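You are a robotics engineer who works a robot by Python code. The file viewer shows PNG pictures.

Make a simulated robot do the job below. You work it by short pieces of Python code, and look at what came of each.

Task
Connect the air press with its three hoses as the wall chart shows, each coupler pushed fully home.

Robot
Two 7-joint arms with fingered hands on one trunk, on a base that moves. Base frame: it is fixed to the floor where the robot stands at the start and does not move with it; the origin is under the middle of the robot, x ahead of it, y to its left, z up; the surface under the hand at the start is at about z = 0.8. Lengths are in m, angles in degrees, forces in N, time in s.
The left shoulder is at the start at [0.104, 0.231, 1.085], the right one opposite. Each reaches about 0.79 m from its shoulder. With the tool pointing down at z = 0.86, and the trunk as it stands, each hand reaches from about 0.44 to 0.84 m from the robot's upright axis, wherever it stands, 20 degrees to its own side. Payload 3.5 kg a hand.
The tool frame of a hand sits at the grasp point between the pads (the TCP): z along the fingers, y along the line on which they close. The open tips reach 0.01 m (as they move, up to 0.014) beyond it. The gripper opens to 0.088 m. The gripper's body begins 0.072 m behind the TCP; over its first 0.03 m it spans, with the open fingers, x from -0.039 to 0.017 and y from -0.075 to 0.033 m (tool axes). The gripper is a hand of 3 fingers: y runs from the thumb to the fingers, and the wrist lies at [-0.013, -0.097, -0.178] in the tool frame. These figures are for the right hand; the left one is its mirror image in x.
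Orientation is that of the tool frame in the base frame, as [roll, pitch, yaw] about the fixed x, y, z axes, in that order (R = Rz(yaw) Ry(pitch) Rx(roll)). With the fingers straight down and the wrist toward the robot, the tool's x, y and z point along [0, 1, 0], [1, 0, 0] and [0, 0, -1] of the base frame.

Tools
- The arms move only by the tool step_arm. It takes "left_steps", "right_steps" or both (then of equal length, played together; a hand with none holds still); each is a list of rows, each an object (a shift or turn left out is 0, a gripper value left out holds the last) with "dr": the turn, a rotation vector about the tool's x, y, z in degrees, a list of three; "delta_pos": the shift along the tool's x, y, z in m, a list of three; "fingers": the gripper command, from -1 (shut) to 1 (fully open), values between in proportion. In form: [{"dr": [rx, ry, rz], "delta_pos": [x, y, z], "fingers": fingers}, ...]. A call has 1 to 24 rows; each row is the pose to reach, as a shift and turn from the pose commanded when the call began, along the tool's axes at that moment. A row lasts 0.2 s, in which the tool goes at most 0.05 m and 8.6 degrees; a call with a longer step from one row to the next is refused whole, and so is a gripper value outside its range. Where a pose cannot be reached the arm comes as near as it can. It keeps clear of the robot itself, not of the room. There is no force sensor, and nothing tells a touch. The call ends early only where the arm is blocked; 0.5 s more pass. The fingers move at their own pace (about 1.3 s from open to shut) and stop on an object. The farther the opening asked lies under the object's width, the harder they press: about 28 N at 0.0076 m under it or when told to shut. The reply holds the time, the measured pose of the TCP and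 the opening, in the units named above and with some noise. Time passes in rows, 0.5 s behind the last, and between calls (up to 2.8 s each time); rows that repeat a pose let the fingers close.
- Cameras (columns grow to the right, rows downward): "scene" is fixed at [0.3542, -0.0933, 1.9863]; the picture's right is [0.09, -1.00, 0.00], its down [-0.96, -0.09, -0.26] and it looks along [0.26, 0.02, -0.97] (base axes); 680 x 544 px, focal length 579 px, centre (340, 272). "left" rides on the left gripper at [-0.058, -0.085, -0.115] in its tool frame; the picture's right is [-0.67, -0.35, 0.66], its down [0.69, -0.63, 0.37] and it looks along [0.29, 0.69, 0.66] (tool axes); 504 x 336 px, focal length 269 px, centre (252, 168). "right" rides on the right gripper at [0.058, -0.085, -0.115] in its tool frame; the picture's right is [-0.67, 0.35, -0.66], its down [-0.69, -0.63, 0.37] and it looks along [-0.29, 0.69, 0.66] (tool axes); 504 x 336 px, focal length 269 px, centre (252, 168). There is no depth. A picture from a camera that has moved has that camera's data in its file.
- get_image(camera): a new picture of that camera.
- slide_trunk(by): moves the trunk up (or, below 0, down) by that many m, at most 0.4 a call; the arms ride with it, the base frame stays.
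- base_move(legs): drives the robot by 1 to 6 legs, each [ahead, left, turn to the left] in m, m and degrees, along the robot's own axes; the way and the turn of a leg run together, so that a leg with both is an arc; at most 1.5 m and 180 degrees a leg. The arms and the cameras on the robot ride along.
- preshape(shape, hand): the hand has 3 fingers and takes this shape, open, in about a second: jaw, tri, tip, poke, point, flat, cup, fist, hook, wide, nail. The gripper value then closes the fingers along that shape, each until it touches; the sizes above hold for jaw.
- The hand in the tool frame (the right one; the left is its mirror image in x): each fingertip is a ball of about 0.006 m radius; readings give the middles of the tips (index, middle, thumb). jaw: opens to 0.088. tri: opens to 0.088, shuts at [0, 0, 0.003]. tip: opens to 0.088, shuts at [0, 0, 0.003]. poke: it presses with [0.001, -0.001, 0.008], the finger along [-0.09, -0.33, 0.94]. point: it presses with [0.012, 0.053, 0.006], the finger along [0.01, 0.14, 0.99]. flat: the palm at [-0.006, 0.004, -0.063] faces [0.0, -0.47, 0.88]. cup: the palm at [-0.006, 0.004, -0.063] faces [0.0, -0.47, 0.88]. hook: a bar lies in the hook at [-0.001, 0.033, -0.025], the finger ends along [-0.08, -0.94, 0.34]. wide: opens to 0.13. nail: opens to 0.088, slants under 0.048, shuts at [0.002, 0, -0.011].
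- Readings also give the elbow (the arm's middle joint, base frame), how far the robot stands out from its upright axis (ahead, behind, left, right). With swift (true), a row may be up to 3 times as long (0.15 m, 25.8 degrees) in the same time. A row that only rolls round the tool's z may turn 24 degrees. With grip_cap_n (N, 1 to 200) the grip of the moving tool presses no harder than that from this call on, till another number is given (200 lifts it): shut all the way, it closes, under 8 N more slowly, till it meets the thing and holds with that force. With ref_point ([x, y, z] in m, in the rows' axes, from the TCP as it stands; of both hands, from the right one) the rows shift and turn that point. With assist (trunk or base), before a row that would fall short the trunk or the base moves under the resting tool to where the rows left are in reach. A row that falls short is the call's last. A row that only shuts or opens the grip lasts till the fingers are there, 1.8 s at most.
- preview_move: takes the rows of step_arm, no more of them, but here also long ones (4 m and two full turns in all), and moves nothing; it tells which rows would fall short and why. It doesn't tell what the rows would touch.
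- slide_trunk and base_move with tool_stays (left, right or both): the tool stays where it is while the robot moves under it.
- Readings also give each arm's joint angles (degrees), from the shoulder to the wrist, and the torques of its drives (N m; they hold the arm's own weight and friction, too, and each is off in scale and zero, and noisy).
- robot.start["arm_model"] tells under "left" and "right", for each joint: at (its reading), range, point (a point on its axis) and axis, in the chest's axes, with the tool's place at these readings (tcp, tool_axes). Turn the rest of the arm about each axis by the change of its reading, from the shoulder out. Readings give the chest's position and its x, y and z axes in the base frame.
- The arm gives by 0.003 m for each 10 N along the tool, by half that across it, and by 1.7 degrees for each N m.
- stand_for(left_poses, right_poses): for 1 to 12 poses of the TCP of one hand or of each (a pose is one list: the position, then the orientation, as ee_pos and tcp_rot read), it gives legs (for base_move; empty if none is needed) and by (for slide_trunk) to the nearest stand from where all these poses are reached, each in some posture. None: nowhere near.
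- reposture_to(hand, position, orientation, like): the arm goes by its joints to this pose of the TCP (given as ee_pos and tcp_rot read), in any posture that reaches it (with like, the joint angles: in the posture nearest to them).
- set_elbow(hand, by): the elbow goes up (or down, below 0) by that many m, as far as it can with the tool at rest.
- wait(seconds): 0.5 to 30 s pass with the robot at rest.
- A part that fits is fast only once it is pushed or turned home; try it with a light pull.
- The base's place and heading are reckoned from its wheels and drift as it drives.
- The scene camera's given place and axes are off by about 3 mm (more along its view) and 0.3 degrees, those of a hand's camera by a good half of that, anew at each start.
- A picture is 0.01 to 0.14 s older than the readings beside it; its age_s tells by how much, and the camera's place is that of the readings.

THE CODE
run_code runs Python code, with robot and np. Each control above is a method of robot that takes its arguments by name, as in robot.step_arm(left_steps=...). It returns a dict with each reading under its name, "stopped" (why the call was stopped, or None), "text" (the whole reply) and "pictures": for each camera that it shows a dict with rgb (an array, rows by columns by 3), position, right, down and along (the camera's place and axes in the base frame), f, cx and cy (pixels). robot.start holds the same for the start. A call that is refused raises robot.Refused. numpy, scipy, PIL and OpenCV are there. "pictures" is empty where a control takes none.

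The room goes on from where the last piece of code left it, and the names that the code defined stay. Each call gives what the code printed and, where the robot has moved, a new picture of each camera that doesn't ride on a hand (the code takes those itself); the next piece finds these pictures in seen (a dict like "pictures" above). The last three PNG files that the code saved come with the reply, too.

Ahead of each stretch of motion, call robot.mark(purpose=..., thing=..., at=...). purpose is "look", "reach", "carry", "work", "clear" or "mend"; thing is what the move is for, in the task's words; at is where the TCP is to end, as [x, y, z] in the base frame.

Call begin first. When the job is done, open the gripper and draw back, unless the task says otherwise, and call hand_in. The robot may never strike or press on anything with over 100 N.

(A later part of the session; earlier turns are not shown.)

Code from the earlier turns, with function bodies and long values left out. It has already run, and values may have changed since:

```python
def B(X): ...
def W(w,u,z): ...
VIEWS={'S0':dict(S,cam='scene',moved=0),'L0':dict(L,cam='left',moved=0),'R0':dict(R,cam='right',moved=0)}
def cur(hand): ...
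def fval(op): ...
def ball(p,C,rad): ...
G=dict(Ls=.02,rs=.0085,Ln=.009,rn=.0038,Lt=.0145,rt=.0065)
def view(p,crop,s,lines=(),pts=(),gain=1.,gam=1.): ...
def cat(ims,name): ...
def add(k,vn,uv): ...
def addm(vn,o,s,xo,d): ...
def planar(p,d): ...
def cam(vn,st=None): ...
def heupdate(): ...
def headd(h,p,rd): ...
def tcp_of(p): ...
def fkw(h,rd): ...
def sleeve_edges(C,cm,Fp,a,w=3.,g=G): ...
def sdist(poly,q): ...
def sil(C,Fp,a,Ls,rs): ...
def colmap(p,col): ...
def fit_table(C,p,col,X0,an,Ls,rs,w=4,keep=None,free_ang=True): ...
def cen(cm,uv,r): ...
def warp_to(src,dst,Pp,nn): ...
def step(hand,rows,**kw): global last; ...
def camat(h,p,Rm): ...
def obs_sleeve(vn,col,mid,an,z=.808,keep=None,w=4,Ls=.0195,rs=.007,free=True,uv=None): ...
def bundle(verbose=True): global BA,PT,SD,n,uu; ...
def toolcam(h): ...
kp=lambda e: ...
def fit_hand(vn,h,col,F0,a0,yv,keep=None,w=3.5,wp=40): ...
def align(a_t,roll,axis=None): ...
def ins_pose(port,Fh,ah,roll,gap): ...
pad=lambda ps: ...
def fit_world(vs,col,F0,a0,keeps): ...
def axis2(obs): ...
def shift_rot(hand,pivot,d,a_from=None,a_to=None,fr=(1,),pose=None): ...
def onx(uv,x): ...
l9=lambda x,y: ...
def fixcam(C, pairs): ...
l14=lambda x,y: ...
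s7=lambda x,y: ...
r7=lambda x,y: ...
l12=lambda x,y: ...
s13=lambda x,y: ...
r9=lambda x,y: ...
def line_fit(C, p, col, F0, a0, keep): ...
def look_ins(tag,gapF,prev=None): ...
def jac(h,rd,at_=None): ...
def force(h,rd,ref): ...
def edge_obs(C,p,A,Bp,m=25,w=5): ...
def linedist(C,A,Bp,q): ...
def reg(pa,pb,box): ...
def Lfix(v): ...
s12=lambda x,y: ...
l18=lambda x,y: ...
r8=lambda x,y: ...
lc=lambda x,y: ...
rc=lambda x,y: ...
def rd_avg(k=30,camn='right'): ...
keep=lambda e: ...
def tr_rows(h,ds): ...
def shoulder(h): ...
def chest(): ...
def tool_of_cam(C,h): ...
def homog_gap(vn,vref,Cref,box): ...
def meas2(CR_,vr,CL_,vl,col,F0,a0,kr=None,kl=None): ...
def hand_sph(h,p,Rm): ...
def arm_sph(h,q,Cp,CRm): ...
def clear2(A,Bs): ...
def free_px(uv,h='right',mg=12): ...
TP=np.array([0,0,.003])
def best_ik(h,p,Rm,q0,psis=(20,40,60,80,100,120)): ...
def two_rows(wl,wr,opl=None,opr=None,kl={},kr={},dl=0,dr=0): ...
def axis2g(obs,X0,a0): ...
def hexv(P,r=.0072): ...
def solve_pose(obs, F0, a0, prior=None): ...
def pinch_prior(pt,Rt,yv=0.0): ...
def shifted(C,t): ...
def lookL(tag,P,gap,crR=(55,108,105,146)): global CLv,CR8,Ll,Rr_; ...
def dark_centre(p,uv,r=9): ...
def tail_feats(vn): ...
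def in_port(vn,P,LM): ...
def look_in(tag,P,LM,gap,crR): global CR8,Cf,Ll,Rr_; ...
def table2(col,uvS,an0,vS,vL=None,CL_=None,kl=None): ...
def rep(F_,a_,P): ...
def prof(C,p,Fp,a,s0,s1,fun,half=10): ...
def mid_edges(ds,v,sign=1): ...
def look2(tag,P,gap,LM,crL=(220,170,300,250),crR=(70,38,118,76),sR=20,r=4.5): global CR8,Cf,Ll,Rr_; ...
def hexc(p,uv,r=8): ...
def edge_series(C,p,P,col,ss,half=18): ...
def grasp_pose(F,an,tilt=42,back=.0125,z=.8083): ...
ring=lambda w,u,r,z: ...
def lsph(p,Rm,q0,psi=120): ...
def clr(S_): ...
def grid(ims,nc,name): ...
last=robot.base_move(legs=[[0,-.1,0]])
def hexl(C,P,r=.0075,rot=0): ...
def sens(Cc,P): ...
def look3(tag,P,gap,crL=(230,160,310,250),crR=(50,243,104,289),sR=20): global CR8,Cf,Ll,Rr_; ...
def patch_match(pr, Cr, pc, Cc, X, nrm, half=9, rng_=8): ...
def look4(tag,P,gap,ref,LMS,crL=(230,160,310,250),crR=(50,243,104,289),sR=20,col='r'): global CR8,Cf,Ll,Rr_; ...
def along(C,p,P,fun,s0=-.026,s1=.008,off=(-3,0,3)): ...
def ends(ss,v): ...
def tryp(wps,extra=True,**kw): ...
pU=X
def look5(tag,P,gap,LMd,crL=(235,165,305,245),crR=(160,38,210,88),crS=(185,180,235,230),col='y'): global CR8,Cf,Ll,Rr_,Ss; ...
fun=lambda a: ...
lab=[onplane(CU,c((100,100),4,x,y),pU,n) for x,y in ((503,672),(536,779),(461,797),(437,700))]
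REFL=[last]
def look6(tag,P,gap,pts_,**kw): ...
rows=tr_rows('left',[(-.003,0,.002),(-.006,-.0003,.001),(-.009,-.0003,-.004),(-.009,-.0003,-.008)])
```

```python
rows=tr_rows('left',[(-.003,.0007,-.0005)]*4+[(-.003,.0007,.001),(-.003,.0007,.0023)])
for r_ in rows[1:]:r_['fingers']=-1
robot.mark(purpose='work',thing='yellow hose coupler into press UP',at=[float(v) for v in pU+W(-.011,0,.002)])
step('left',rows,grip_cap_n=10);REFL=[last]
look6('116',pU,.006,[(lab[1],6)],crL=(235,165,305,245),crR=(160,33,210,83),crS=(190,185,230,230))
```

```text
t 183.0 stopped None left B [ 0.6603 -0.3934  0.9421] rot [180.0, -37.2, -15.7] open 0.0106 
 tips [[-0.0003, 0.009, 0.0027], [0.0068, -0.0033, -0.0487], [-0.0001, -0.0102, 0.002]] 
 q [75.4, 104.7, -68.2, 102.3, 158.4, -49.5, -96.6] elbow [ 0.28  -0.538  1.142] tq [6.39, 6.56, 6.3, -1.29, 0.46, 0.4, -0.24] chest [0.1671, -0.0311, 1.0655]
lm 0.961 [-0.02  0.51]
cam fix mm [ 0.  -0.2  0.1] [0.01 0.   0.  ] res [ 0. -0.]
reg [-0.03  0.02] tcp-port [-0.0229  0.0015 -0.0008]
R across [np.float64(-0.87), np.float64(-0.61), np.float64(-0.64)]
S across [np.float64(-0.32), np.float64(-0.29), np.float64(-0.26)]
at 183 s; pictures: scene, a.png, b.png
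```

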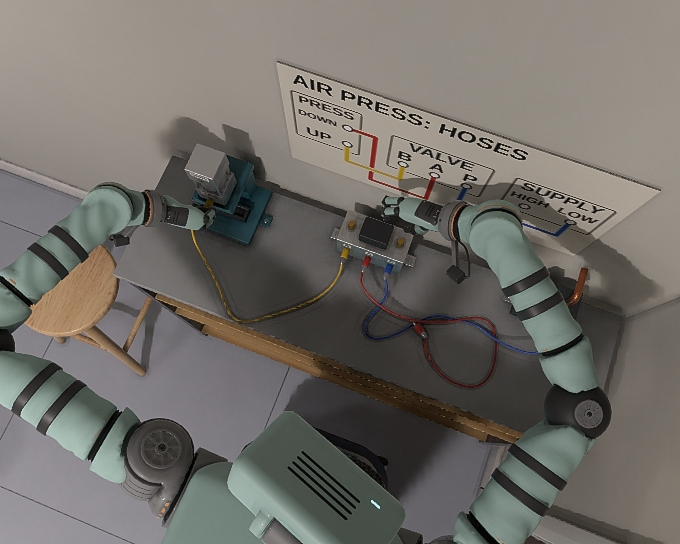

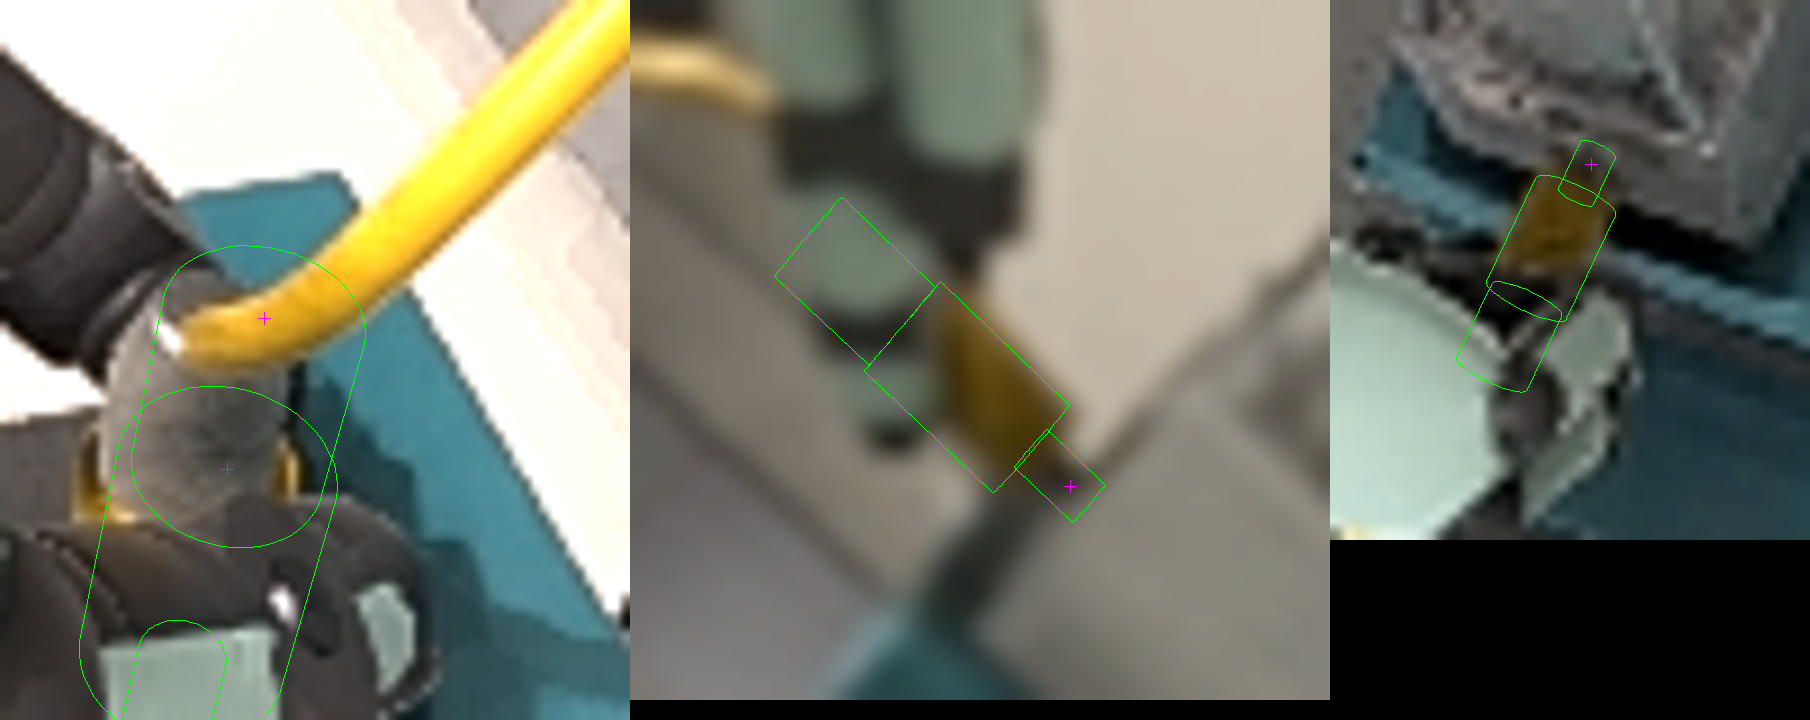

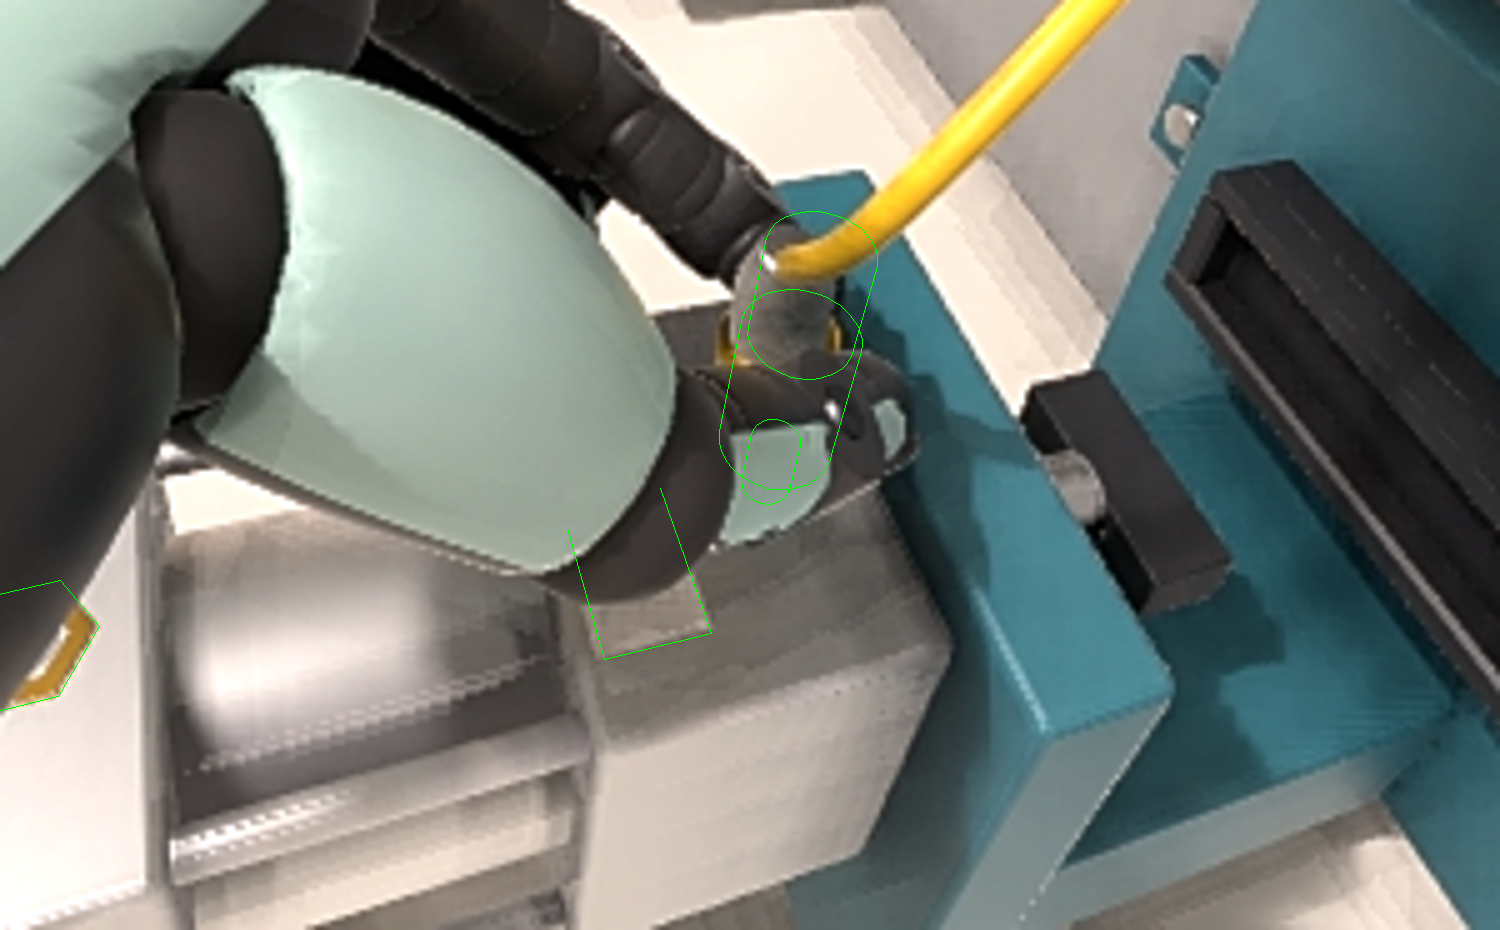

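```python
robot.mark(purpose='mend',thing='yellow hose coupler in press UP, pinch centred',at=[float(v) for v in cur('left')[0]])
rows=tr_rows('left',[(.0003,0,-.0005),(.0006,0,-.001)])
for r_ in rows:r_['fingers']=fval(.019)
step('left',rows)
look6('117',pU,.0055,[(lab[1],6)],crL=(235,165,305,245),crR=(160,33,210,83),crS=(190,185,230,230))
cat([view(VIEWS[k],(240,180,295,240),11,gain=2) for k in ('L117','L76','L89')],'c.png')
```

```text
t 184.5 stopped None left B [ 0.6602 -0.3929  0.9418] rot [180.0, -37.2, -15.7] open 0.0202 
 tips [[0.0003, 0.0156, 0.0031], [0.0062, -0.0028, -0.044], [-0.0002, -0.0146, 0.0021]] 
 q [75.4, 104.5, -68.2, 102.2, 158.3, -49.5, -96.6] elbow [ 0.28  -0.538  1.142] tq [5.75, 6.34, 5.22, -0.96, 0.34, 0.09, -0.17] chest [0.167, -0.0312, 1.0656]
lm 0.661 [0.69 0.63]
reg [ 0.02 -0.04] tcp-port [-0.0221  0.0017 -0.0006]
R across [np.float64(-0.61), np.float64(-0.47), np.float64(-0.15)]
S across [np.float64(-0.32), np.float64(-0.26), np.float64(-0.26)]
at 184 s; pictures: scene, a.png, b.png, c.png
```

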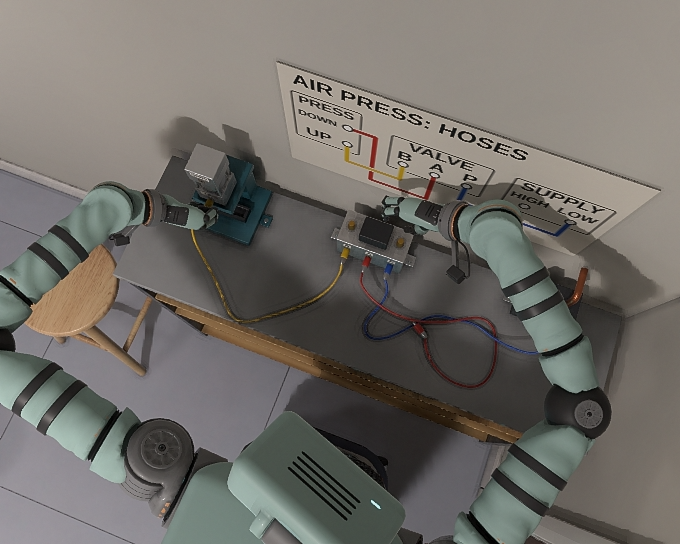

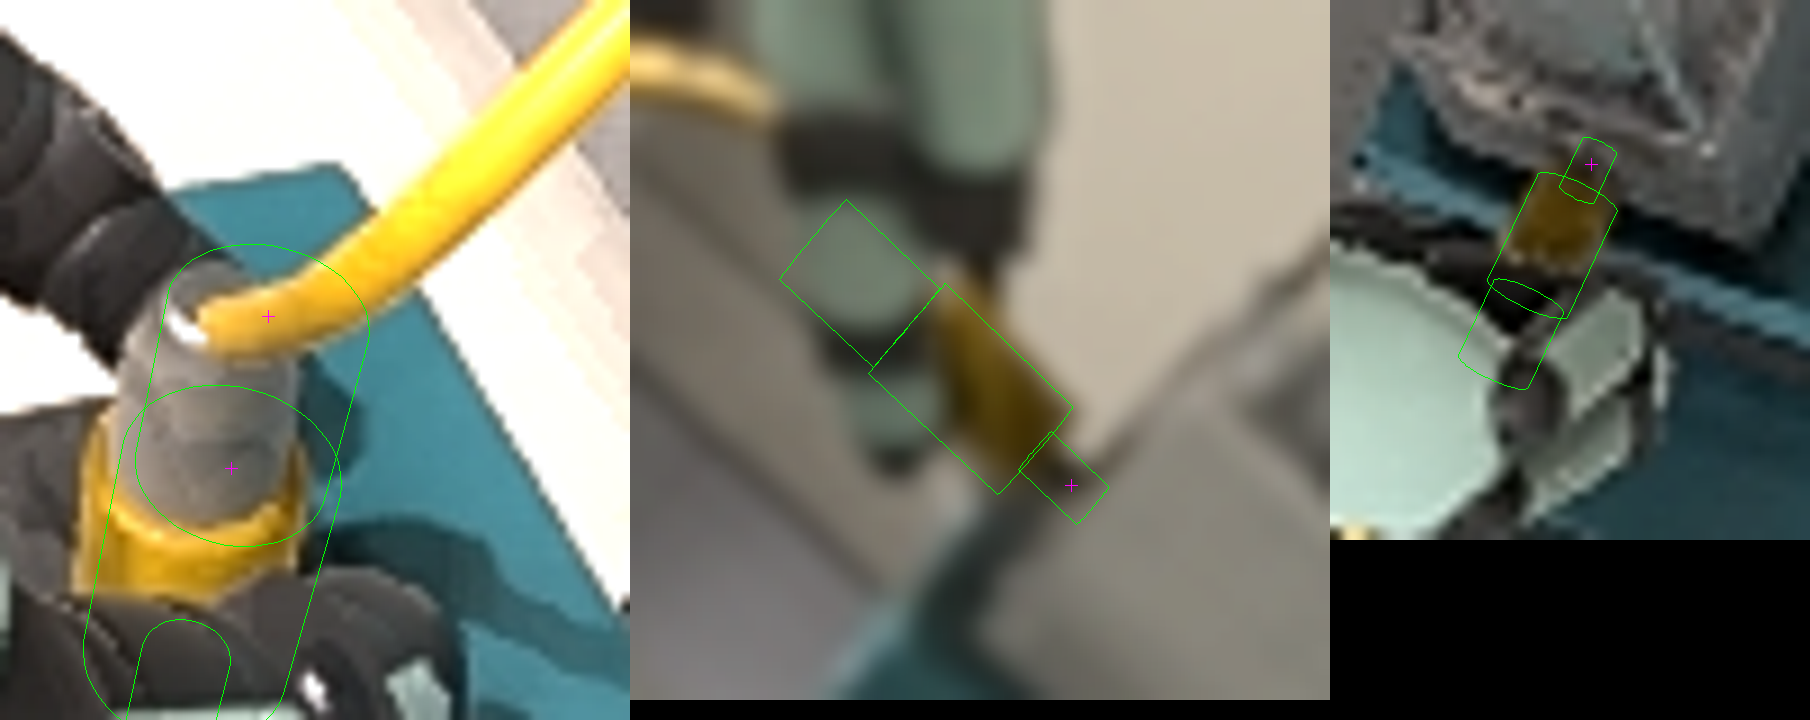

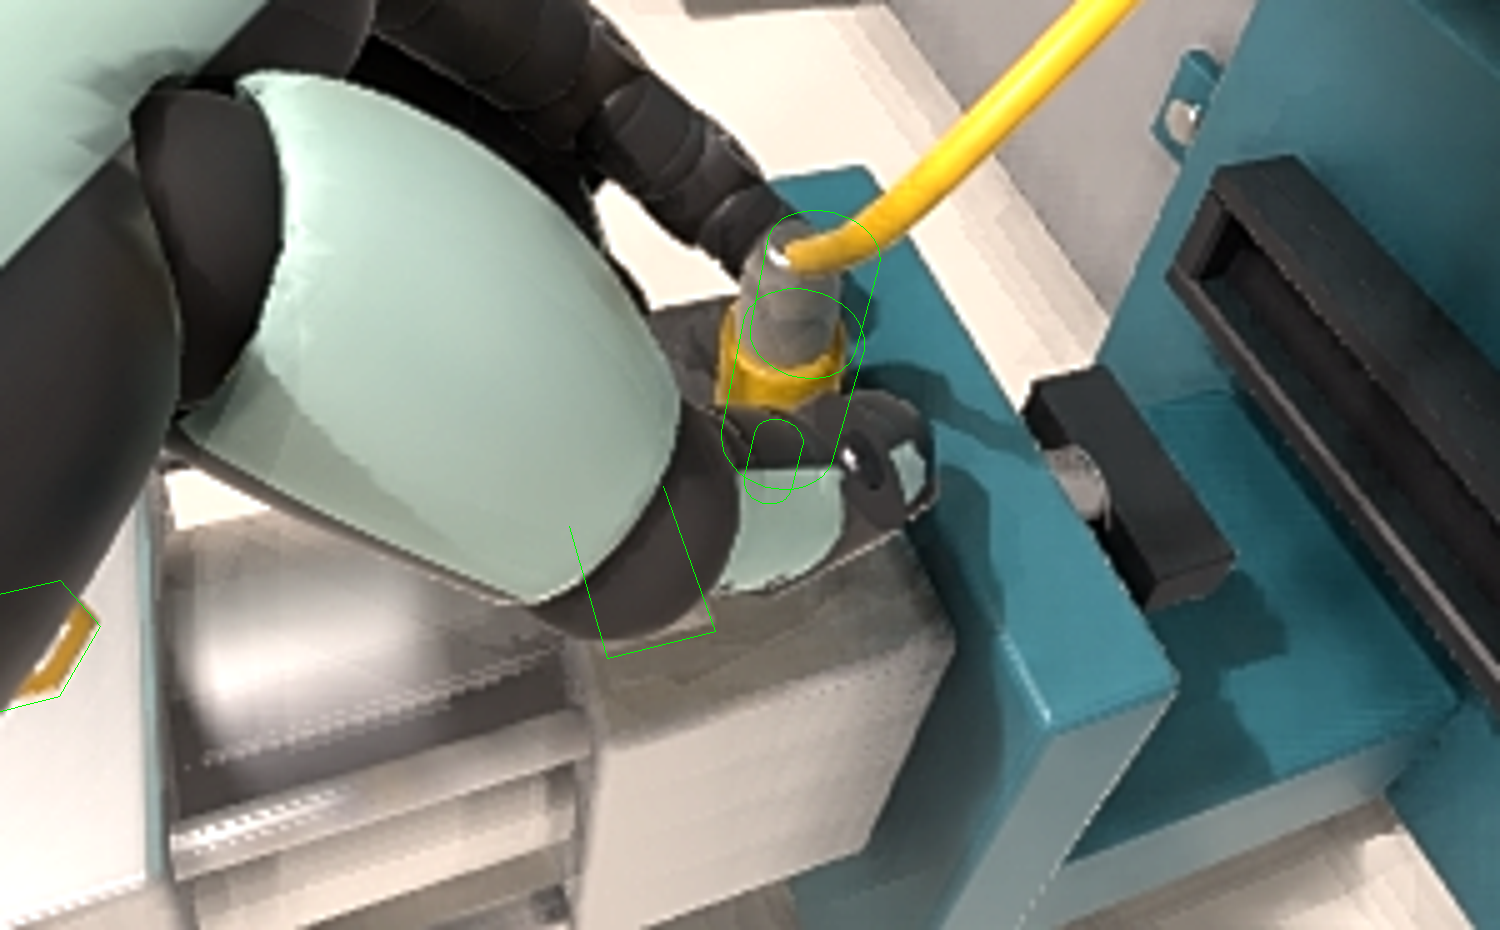

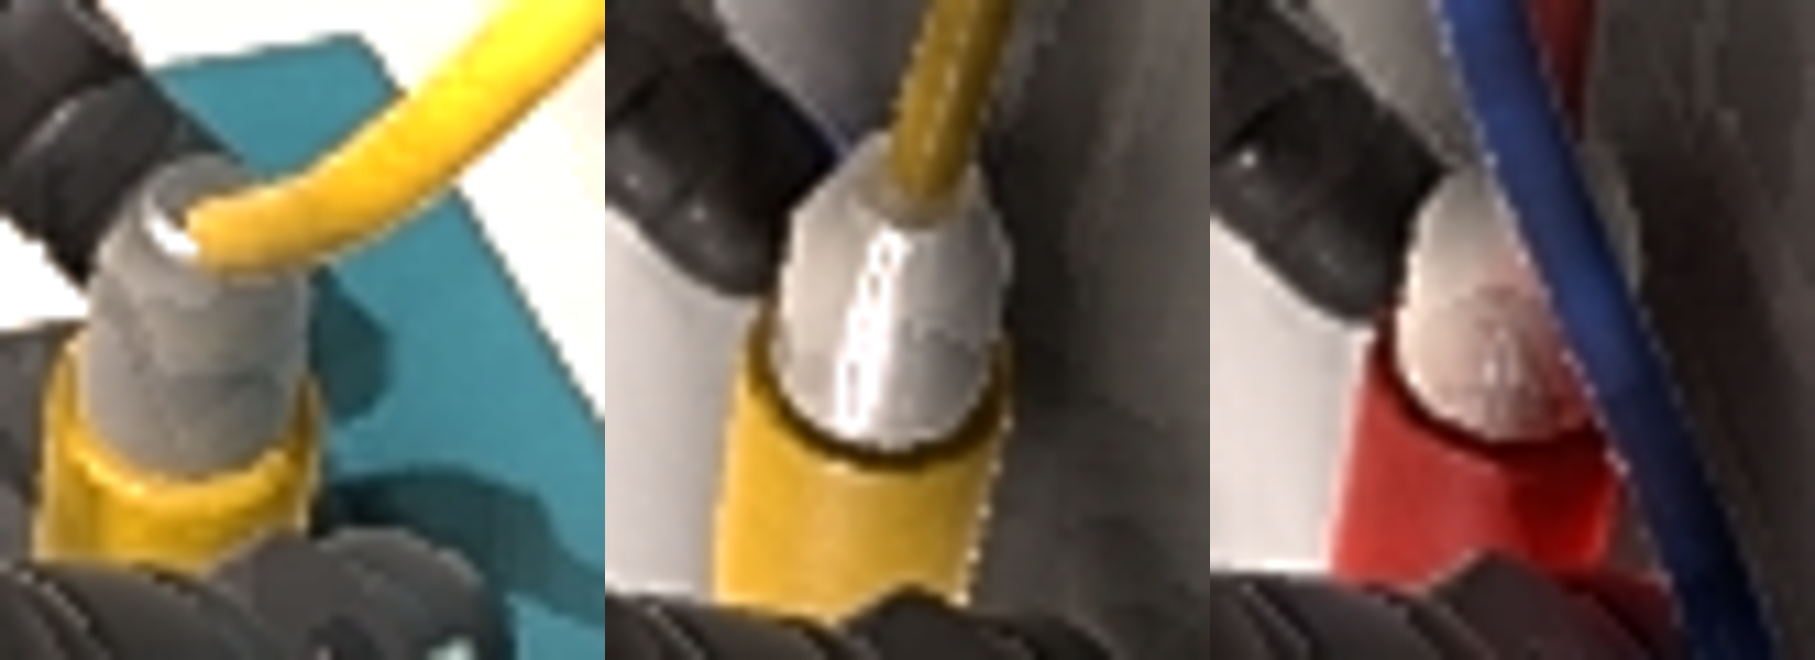

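```python
import inspect
look6('118',pU,.0055,[(lab[1],6)])
cat([view(VIEWS['L118'],(200,140,340,280),5,gain=2),view(VIEWS['L76'],(200,140,340,280),5,gain=1.5)],'c.png')
p,Rt=cur('left');print(B(p-pU),[B(Rt[:,i]).round(3) for i in range(3)]);print(TP,G)
```

```text
lm 0.664 [0.67 0.64]
reg [ 0.03 -0.04] tcp-port [-0.0221  0.0017 -0.0006]
R across [np.float64(-1.05), np.float64(-0.59), np.float64(-0.39)]
S across [np.float64(-0.3), np.float64(-0.22), np.float64(-0.2)]
[-0.0223  0.0003 -0.001 ] [array([0.797, 0.001, 0.605]), array([-0.002,  1.   ,  0.   ]), array([ 0.605,  0.001, -0.797])]
[0.    0.    0.003] {'Ls': 0.0191, 'rs': 0.0069, 'Ln': 0.0088, 'rn': 0.003, 'Lt': 0.0135, 'rt': 0.006}
at 184 s; pictures: a.png, b.png, c.png
```

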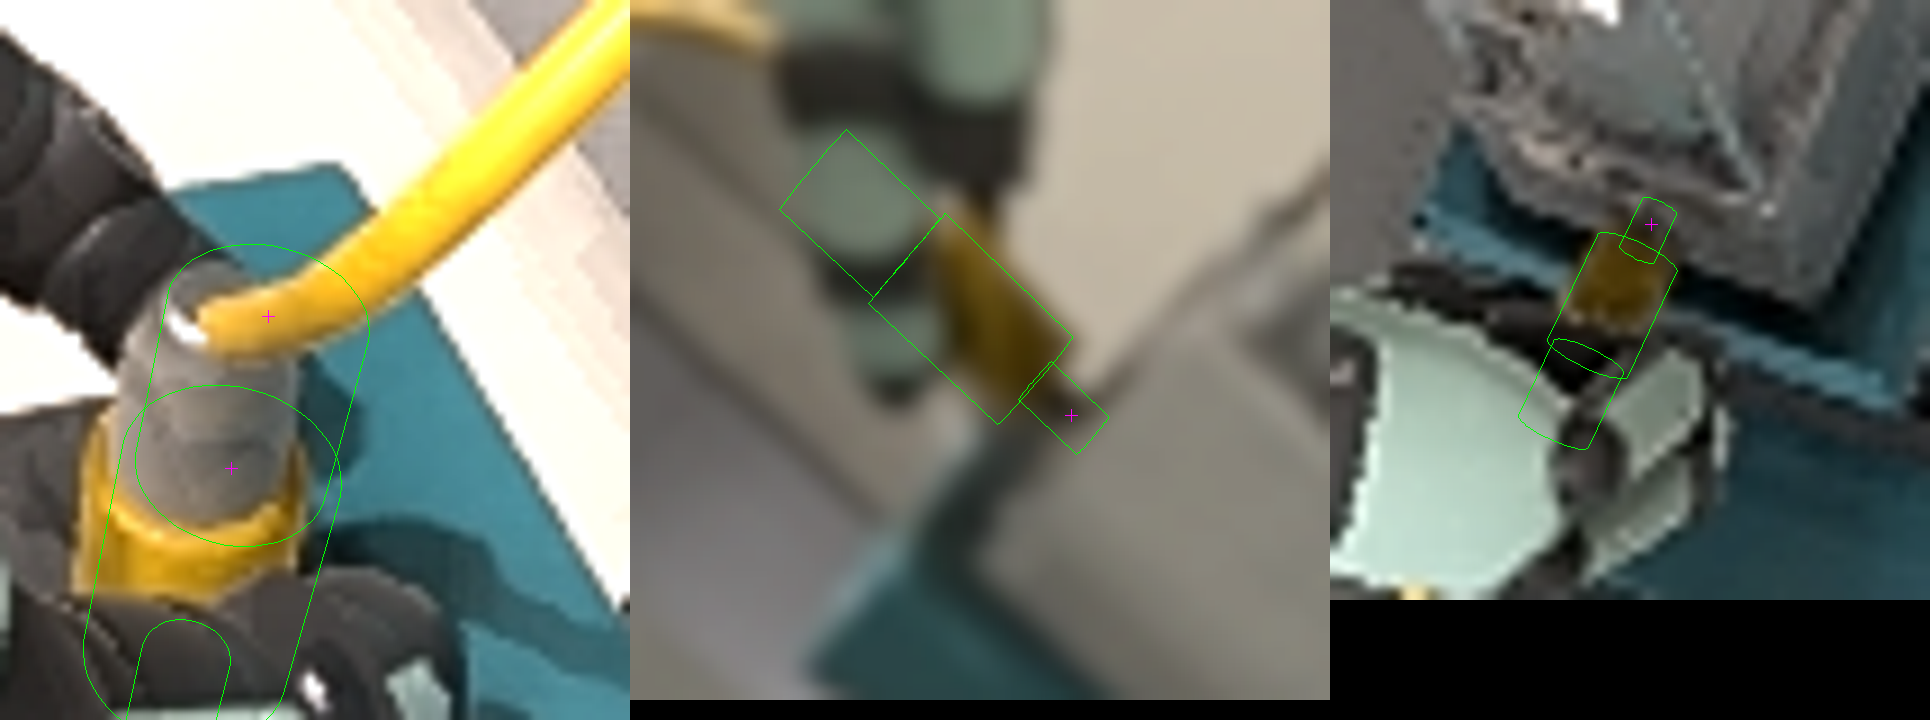

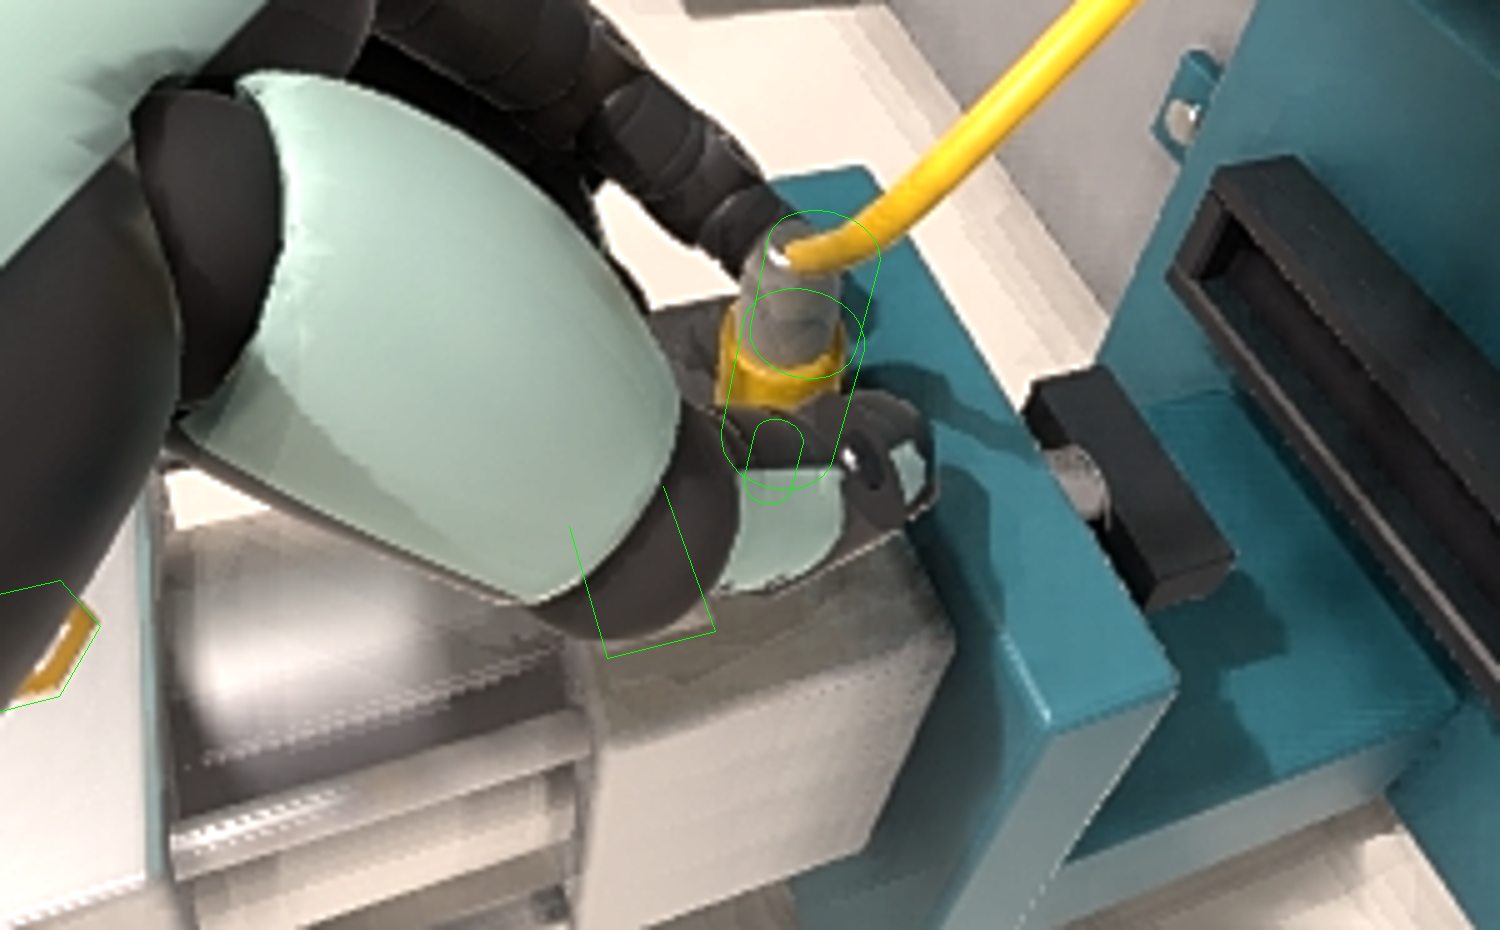

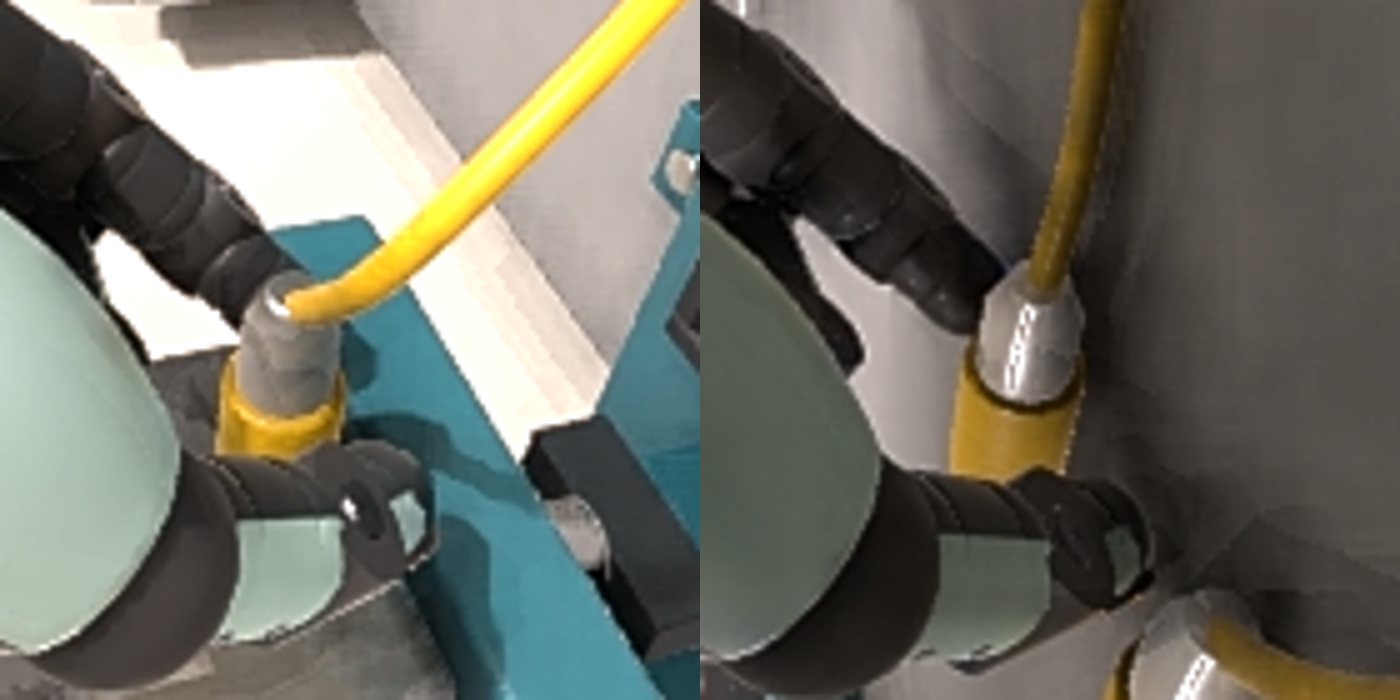

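```python
p,Rt=cur('left')
robot.mark(purpose='mend',thing='yellow hose coupler in PRESS UP',at=[float(v) for v in p+W(0,0,.005)])
step('left',tr_rows('left',[(0,0,.003),(0,0,.005)]))
look6('119',pU,.0055,[(lab[1],6)])
cat([view(VIEWS['L119'],(200,140,340,280),5,gain=2),view(VIEWS['L76'],(200,140,340,280),5,gain=1.5)],'c.png')
p,Rt=cur('left');print(B(p-pU))
```

```text
t 185.3 stopped None left B [ 0.6604 -0.3928  0.947 ] rot [180.0, -37.2, -15.7] open 0.0205 
 tips [[0.0003, 0.0156, 0.0031], [0.0071, -0.0027, -0.0407], [-0.0002, -0.0146, 0.0021]] 
 q [75.7, 104.7, -67.8, 102.0, 158.4, -50.2, -95.8] elbow [ 0.278 -0.536  1.141] tq [5.37, 5.69, 5.49, -1.52, 0.4, 0.07, -0.21] chest [0.1669, -0.0312, 1.0656]
lm 0.701 [1.37 1.82]
reg [-0.01  0.01] tcp-port [-0.0217  0.0011  0.0034]
R across [np.float64(-1.89), np.float64(-0.61), np.float64(-0.35)]
S across [np.float64(-0.2), np.float64(-0.17), np.float64(-0.24)]
[-0.0222  0.0005  0.0042]
at 185 s; pictures: scene, a.png, b.png, c.png
```

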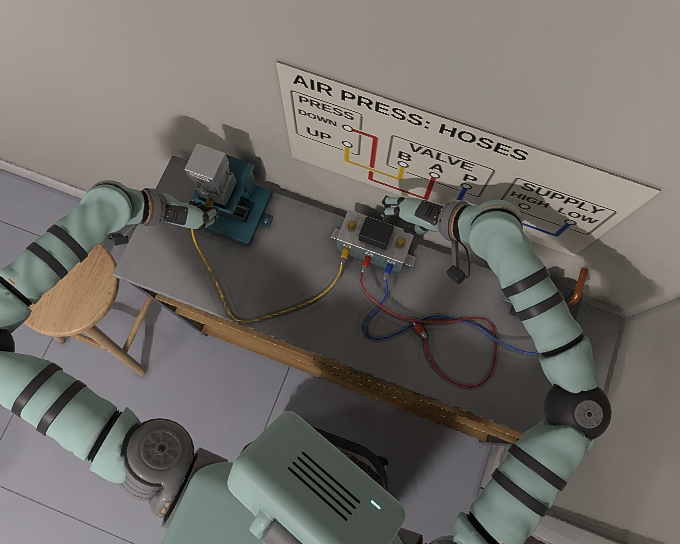

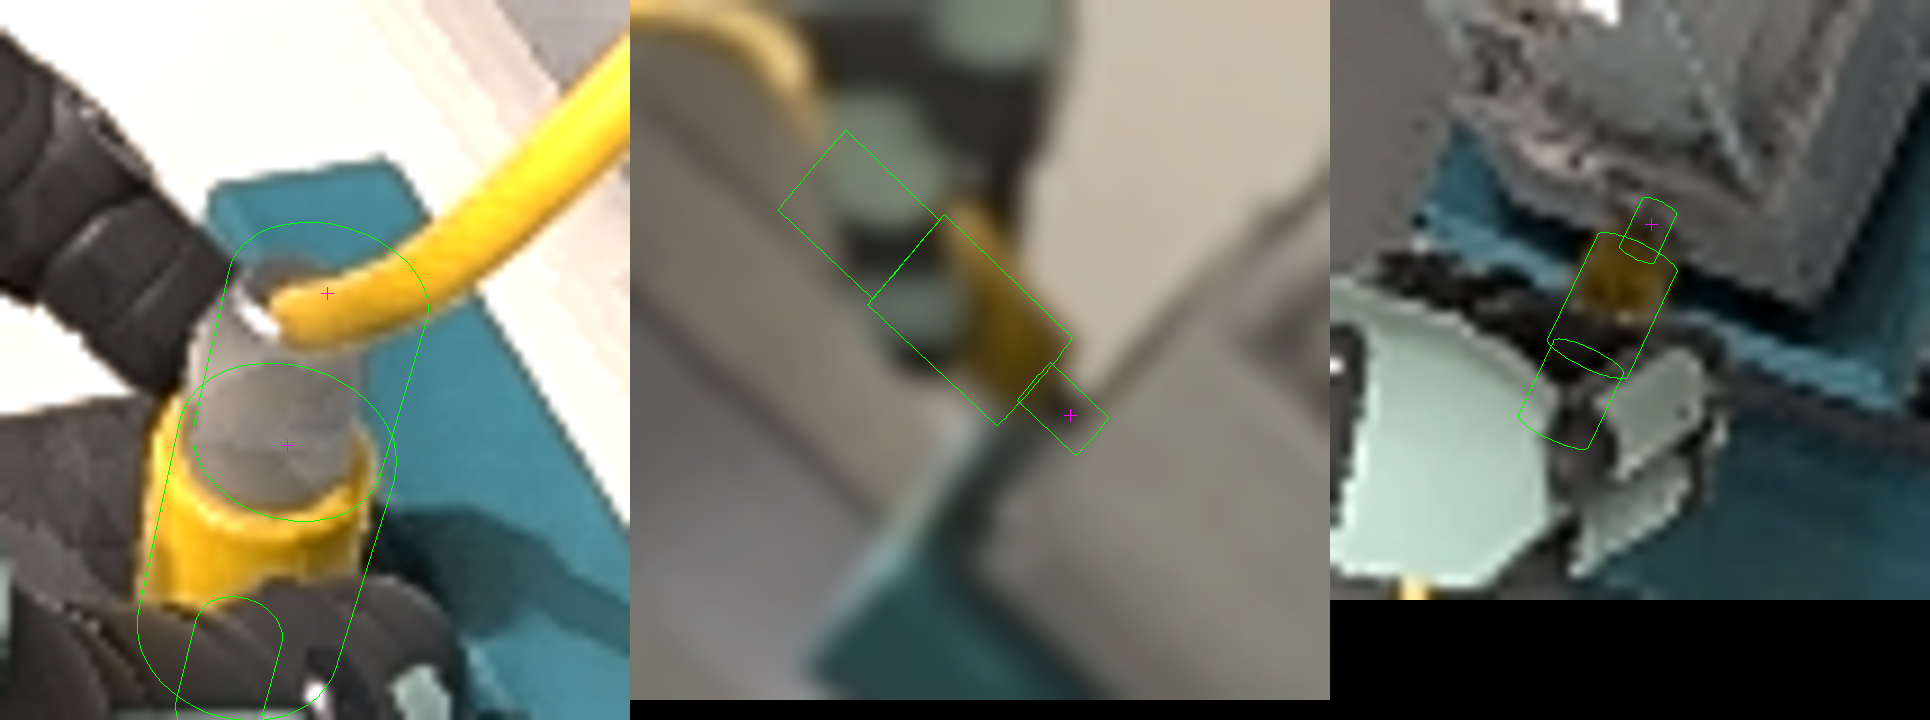

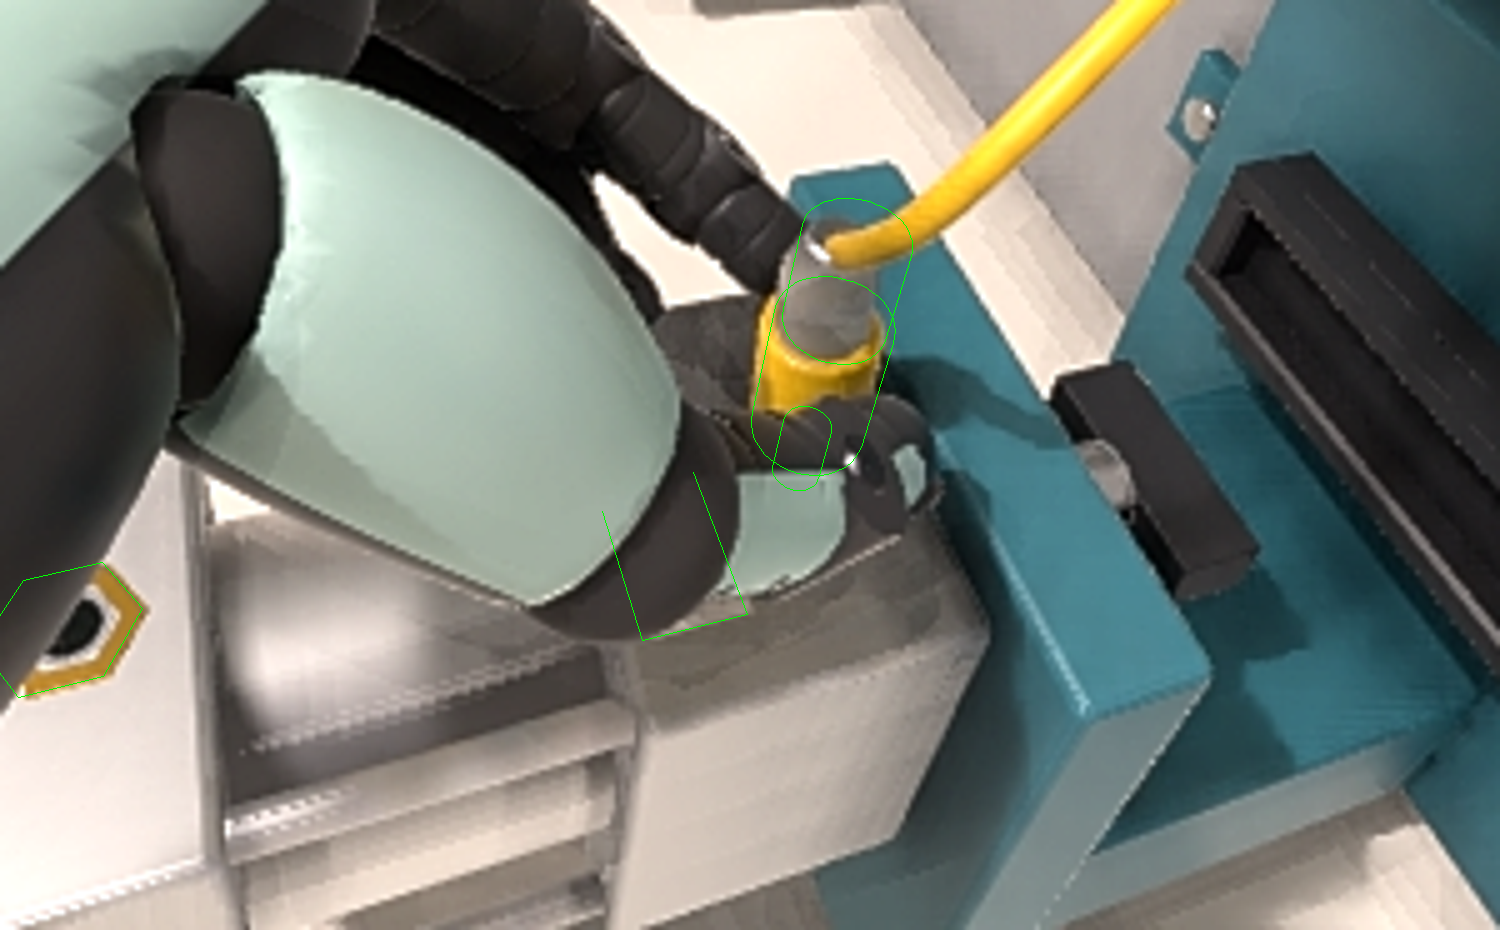

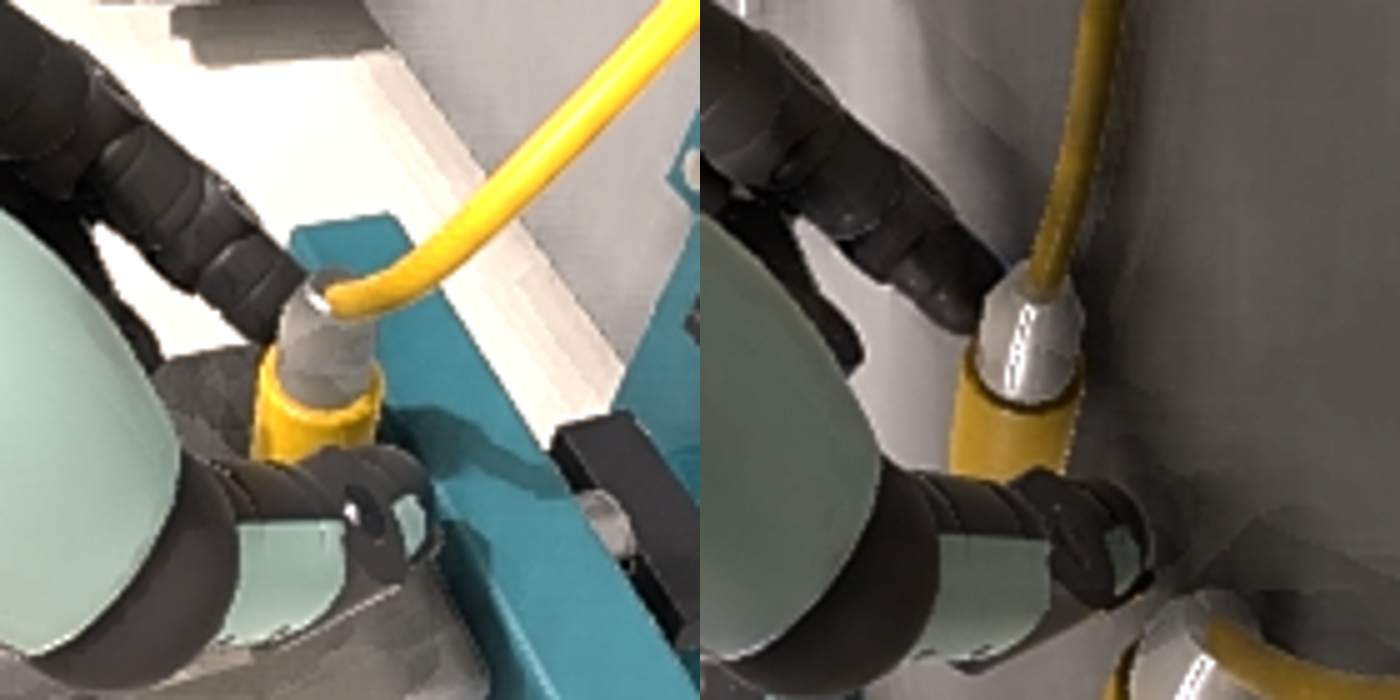

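```python
p,Rt=cur('left')
robot.mark(purpose='reach',thing='yellow hose coupler in PRESS UP',at=[float(v) for v in p+W(0,-.0007,-.0003)])
r=tr_rows('left',[(0,-.0007,-.0003)]*3)
for x in r:x['fingers']=-1.
step('left',r,grip_cap_n=6)
look6('120',pU,.0055,[(lab[1],6)])
cat([view(VIEWS['L120'],(200,140,340,280),5,gain=2),view(VIEWS['L99'],(200,140,340,280),5,gain=1.5)],'c.png')
p,Rt=cur('left');print(B(p-pU))
```

```text
t 186.8 stopped None left B [ 0.6611 -0.394   0.9483] rot [180.0, -37.2, -15.7] open 0.0112 
 tips [[-0.0005, 0.0111, 0.0034], [0.0066, -0.0029, -0.0449], [0.0002, -0.0121, 0.0021]] 
 q [75.6, 104.8, -67.8, 102.0, 158.6, -50.3, -96.0] elbow [ 0.279 -0.538  1.144] tq [5.57, 6.53, 5.28, -1.09, 0.26, 0.12, -0.14] chest [0.1668, -0.0313, 1.0656]
lm 0.87 [-0.62  0.3 ]
cam fix mm [ 0.3 -0.1  0.1] [ 0.01  0.01 -0.  ] res [ 0. -0.]
reg [-0.01  0.07] tcp-port [-0.0227 -0.0003  0.0045]
R across [np.float64(-1.23), np.float64(-0.65), np.float64(-0.37)]
S across [np.float64(-0.63), np.float64(-0.49), np.float64(-0.5)]
[-0.0215 -0.0008  0.0055]
at 187 s; pictures: scene, a.png, b.png, c.png
```

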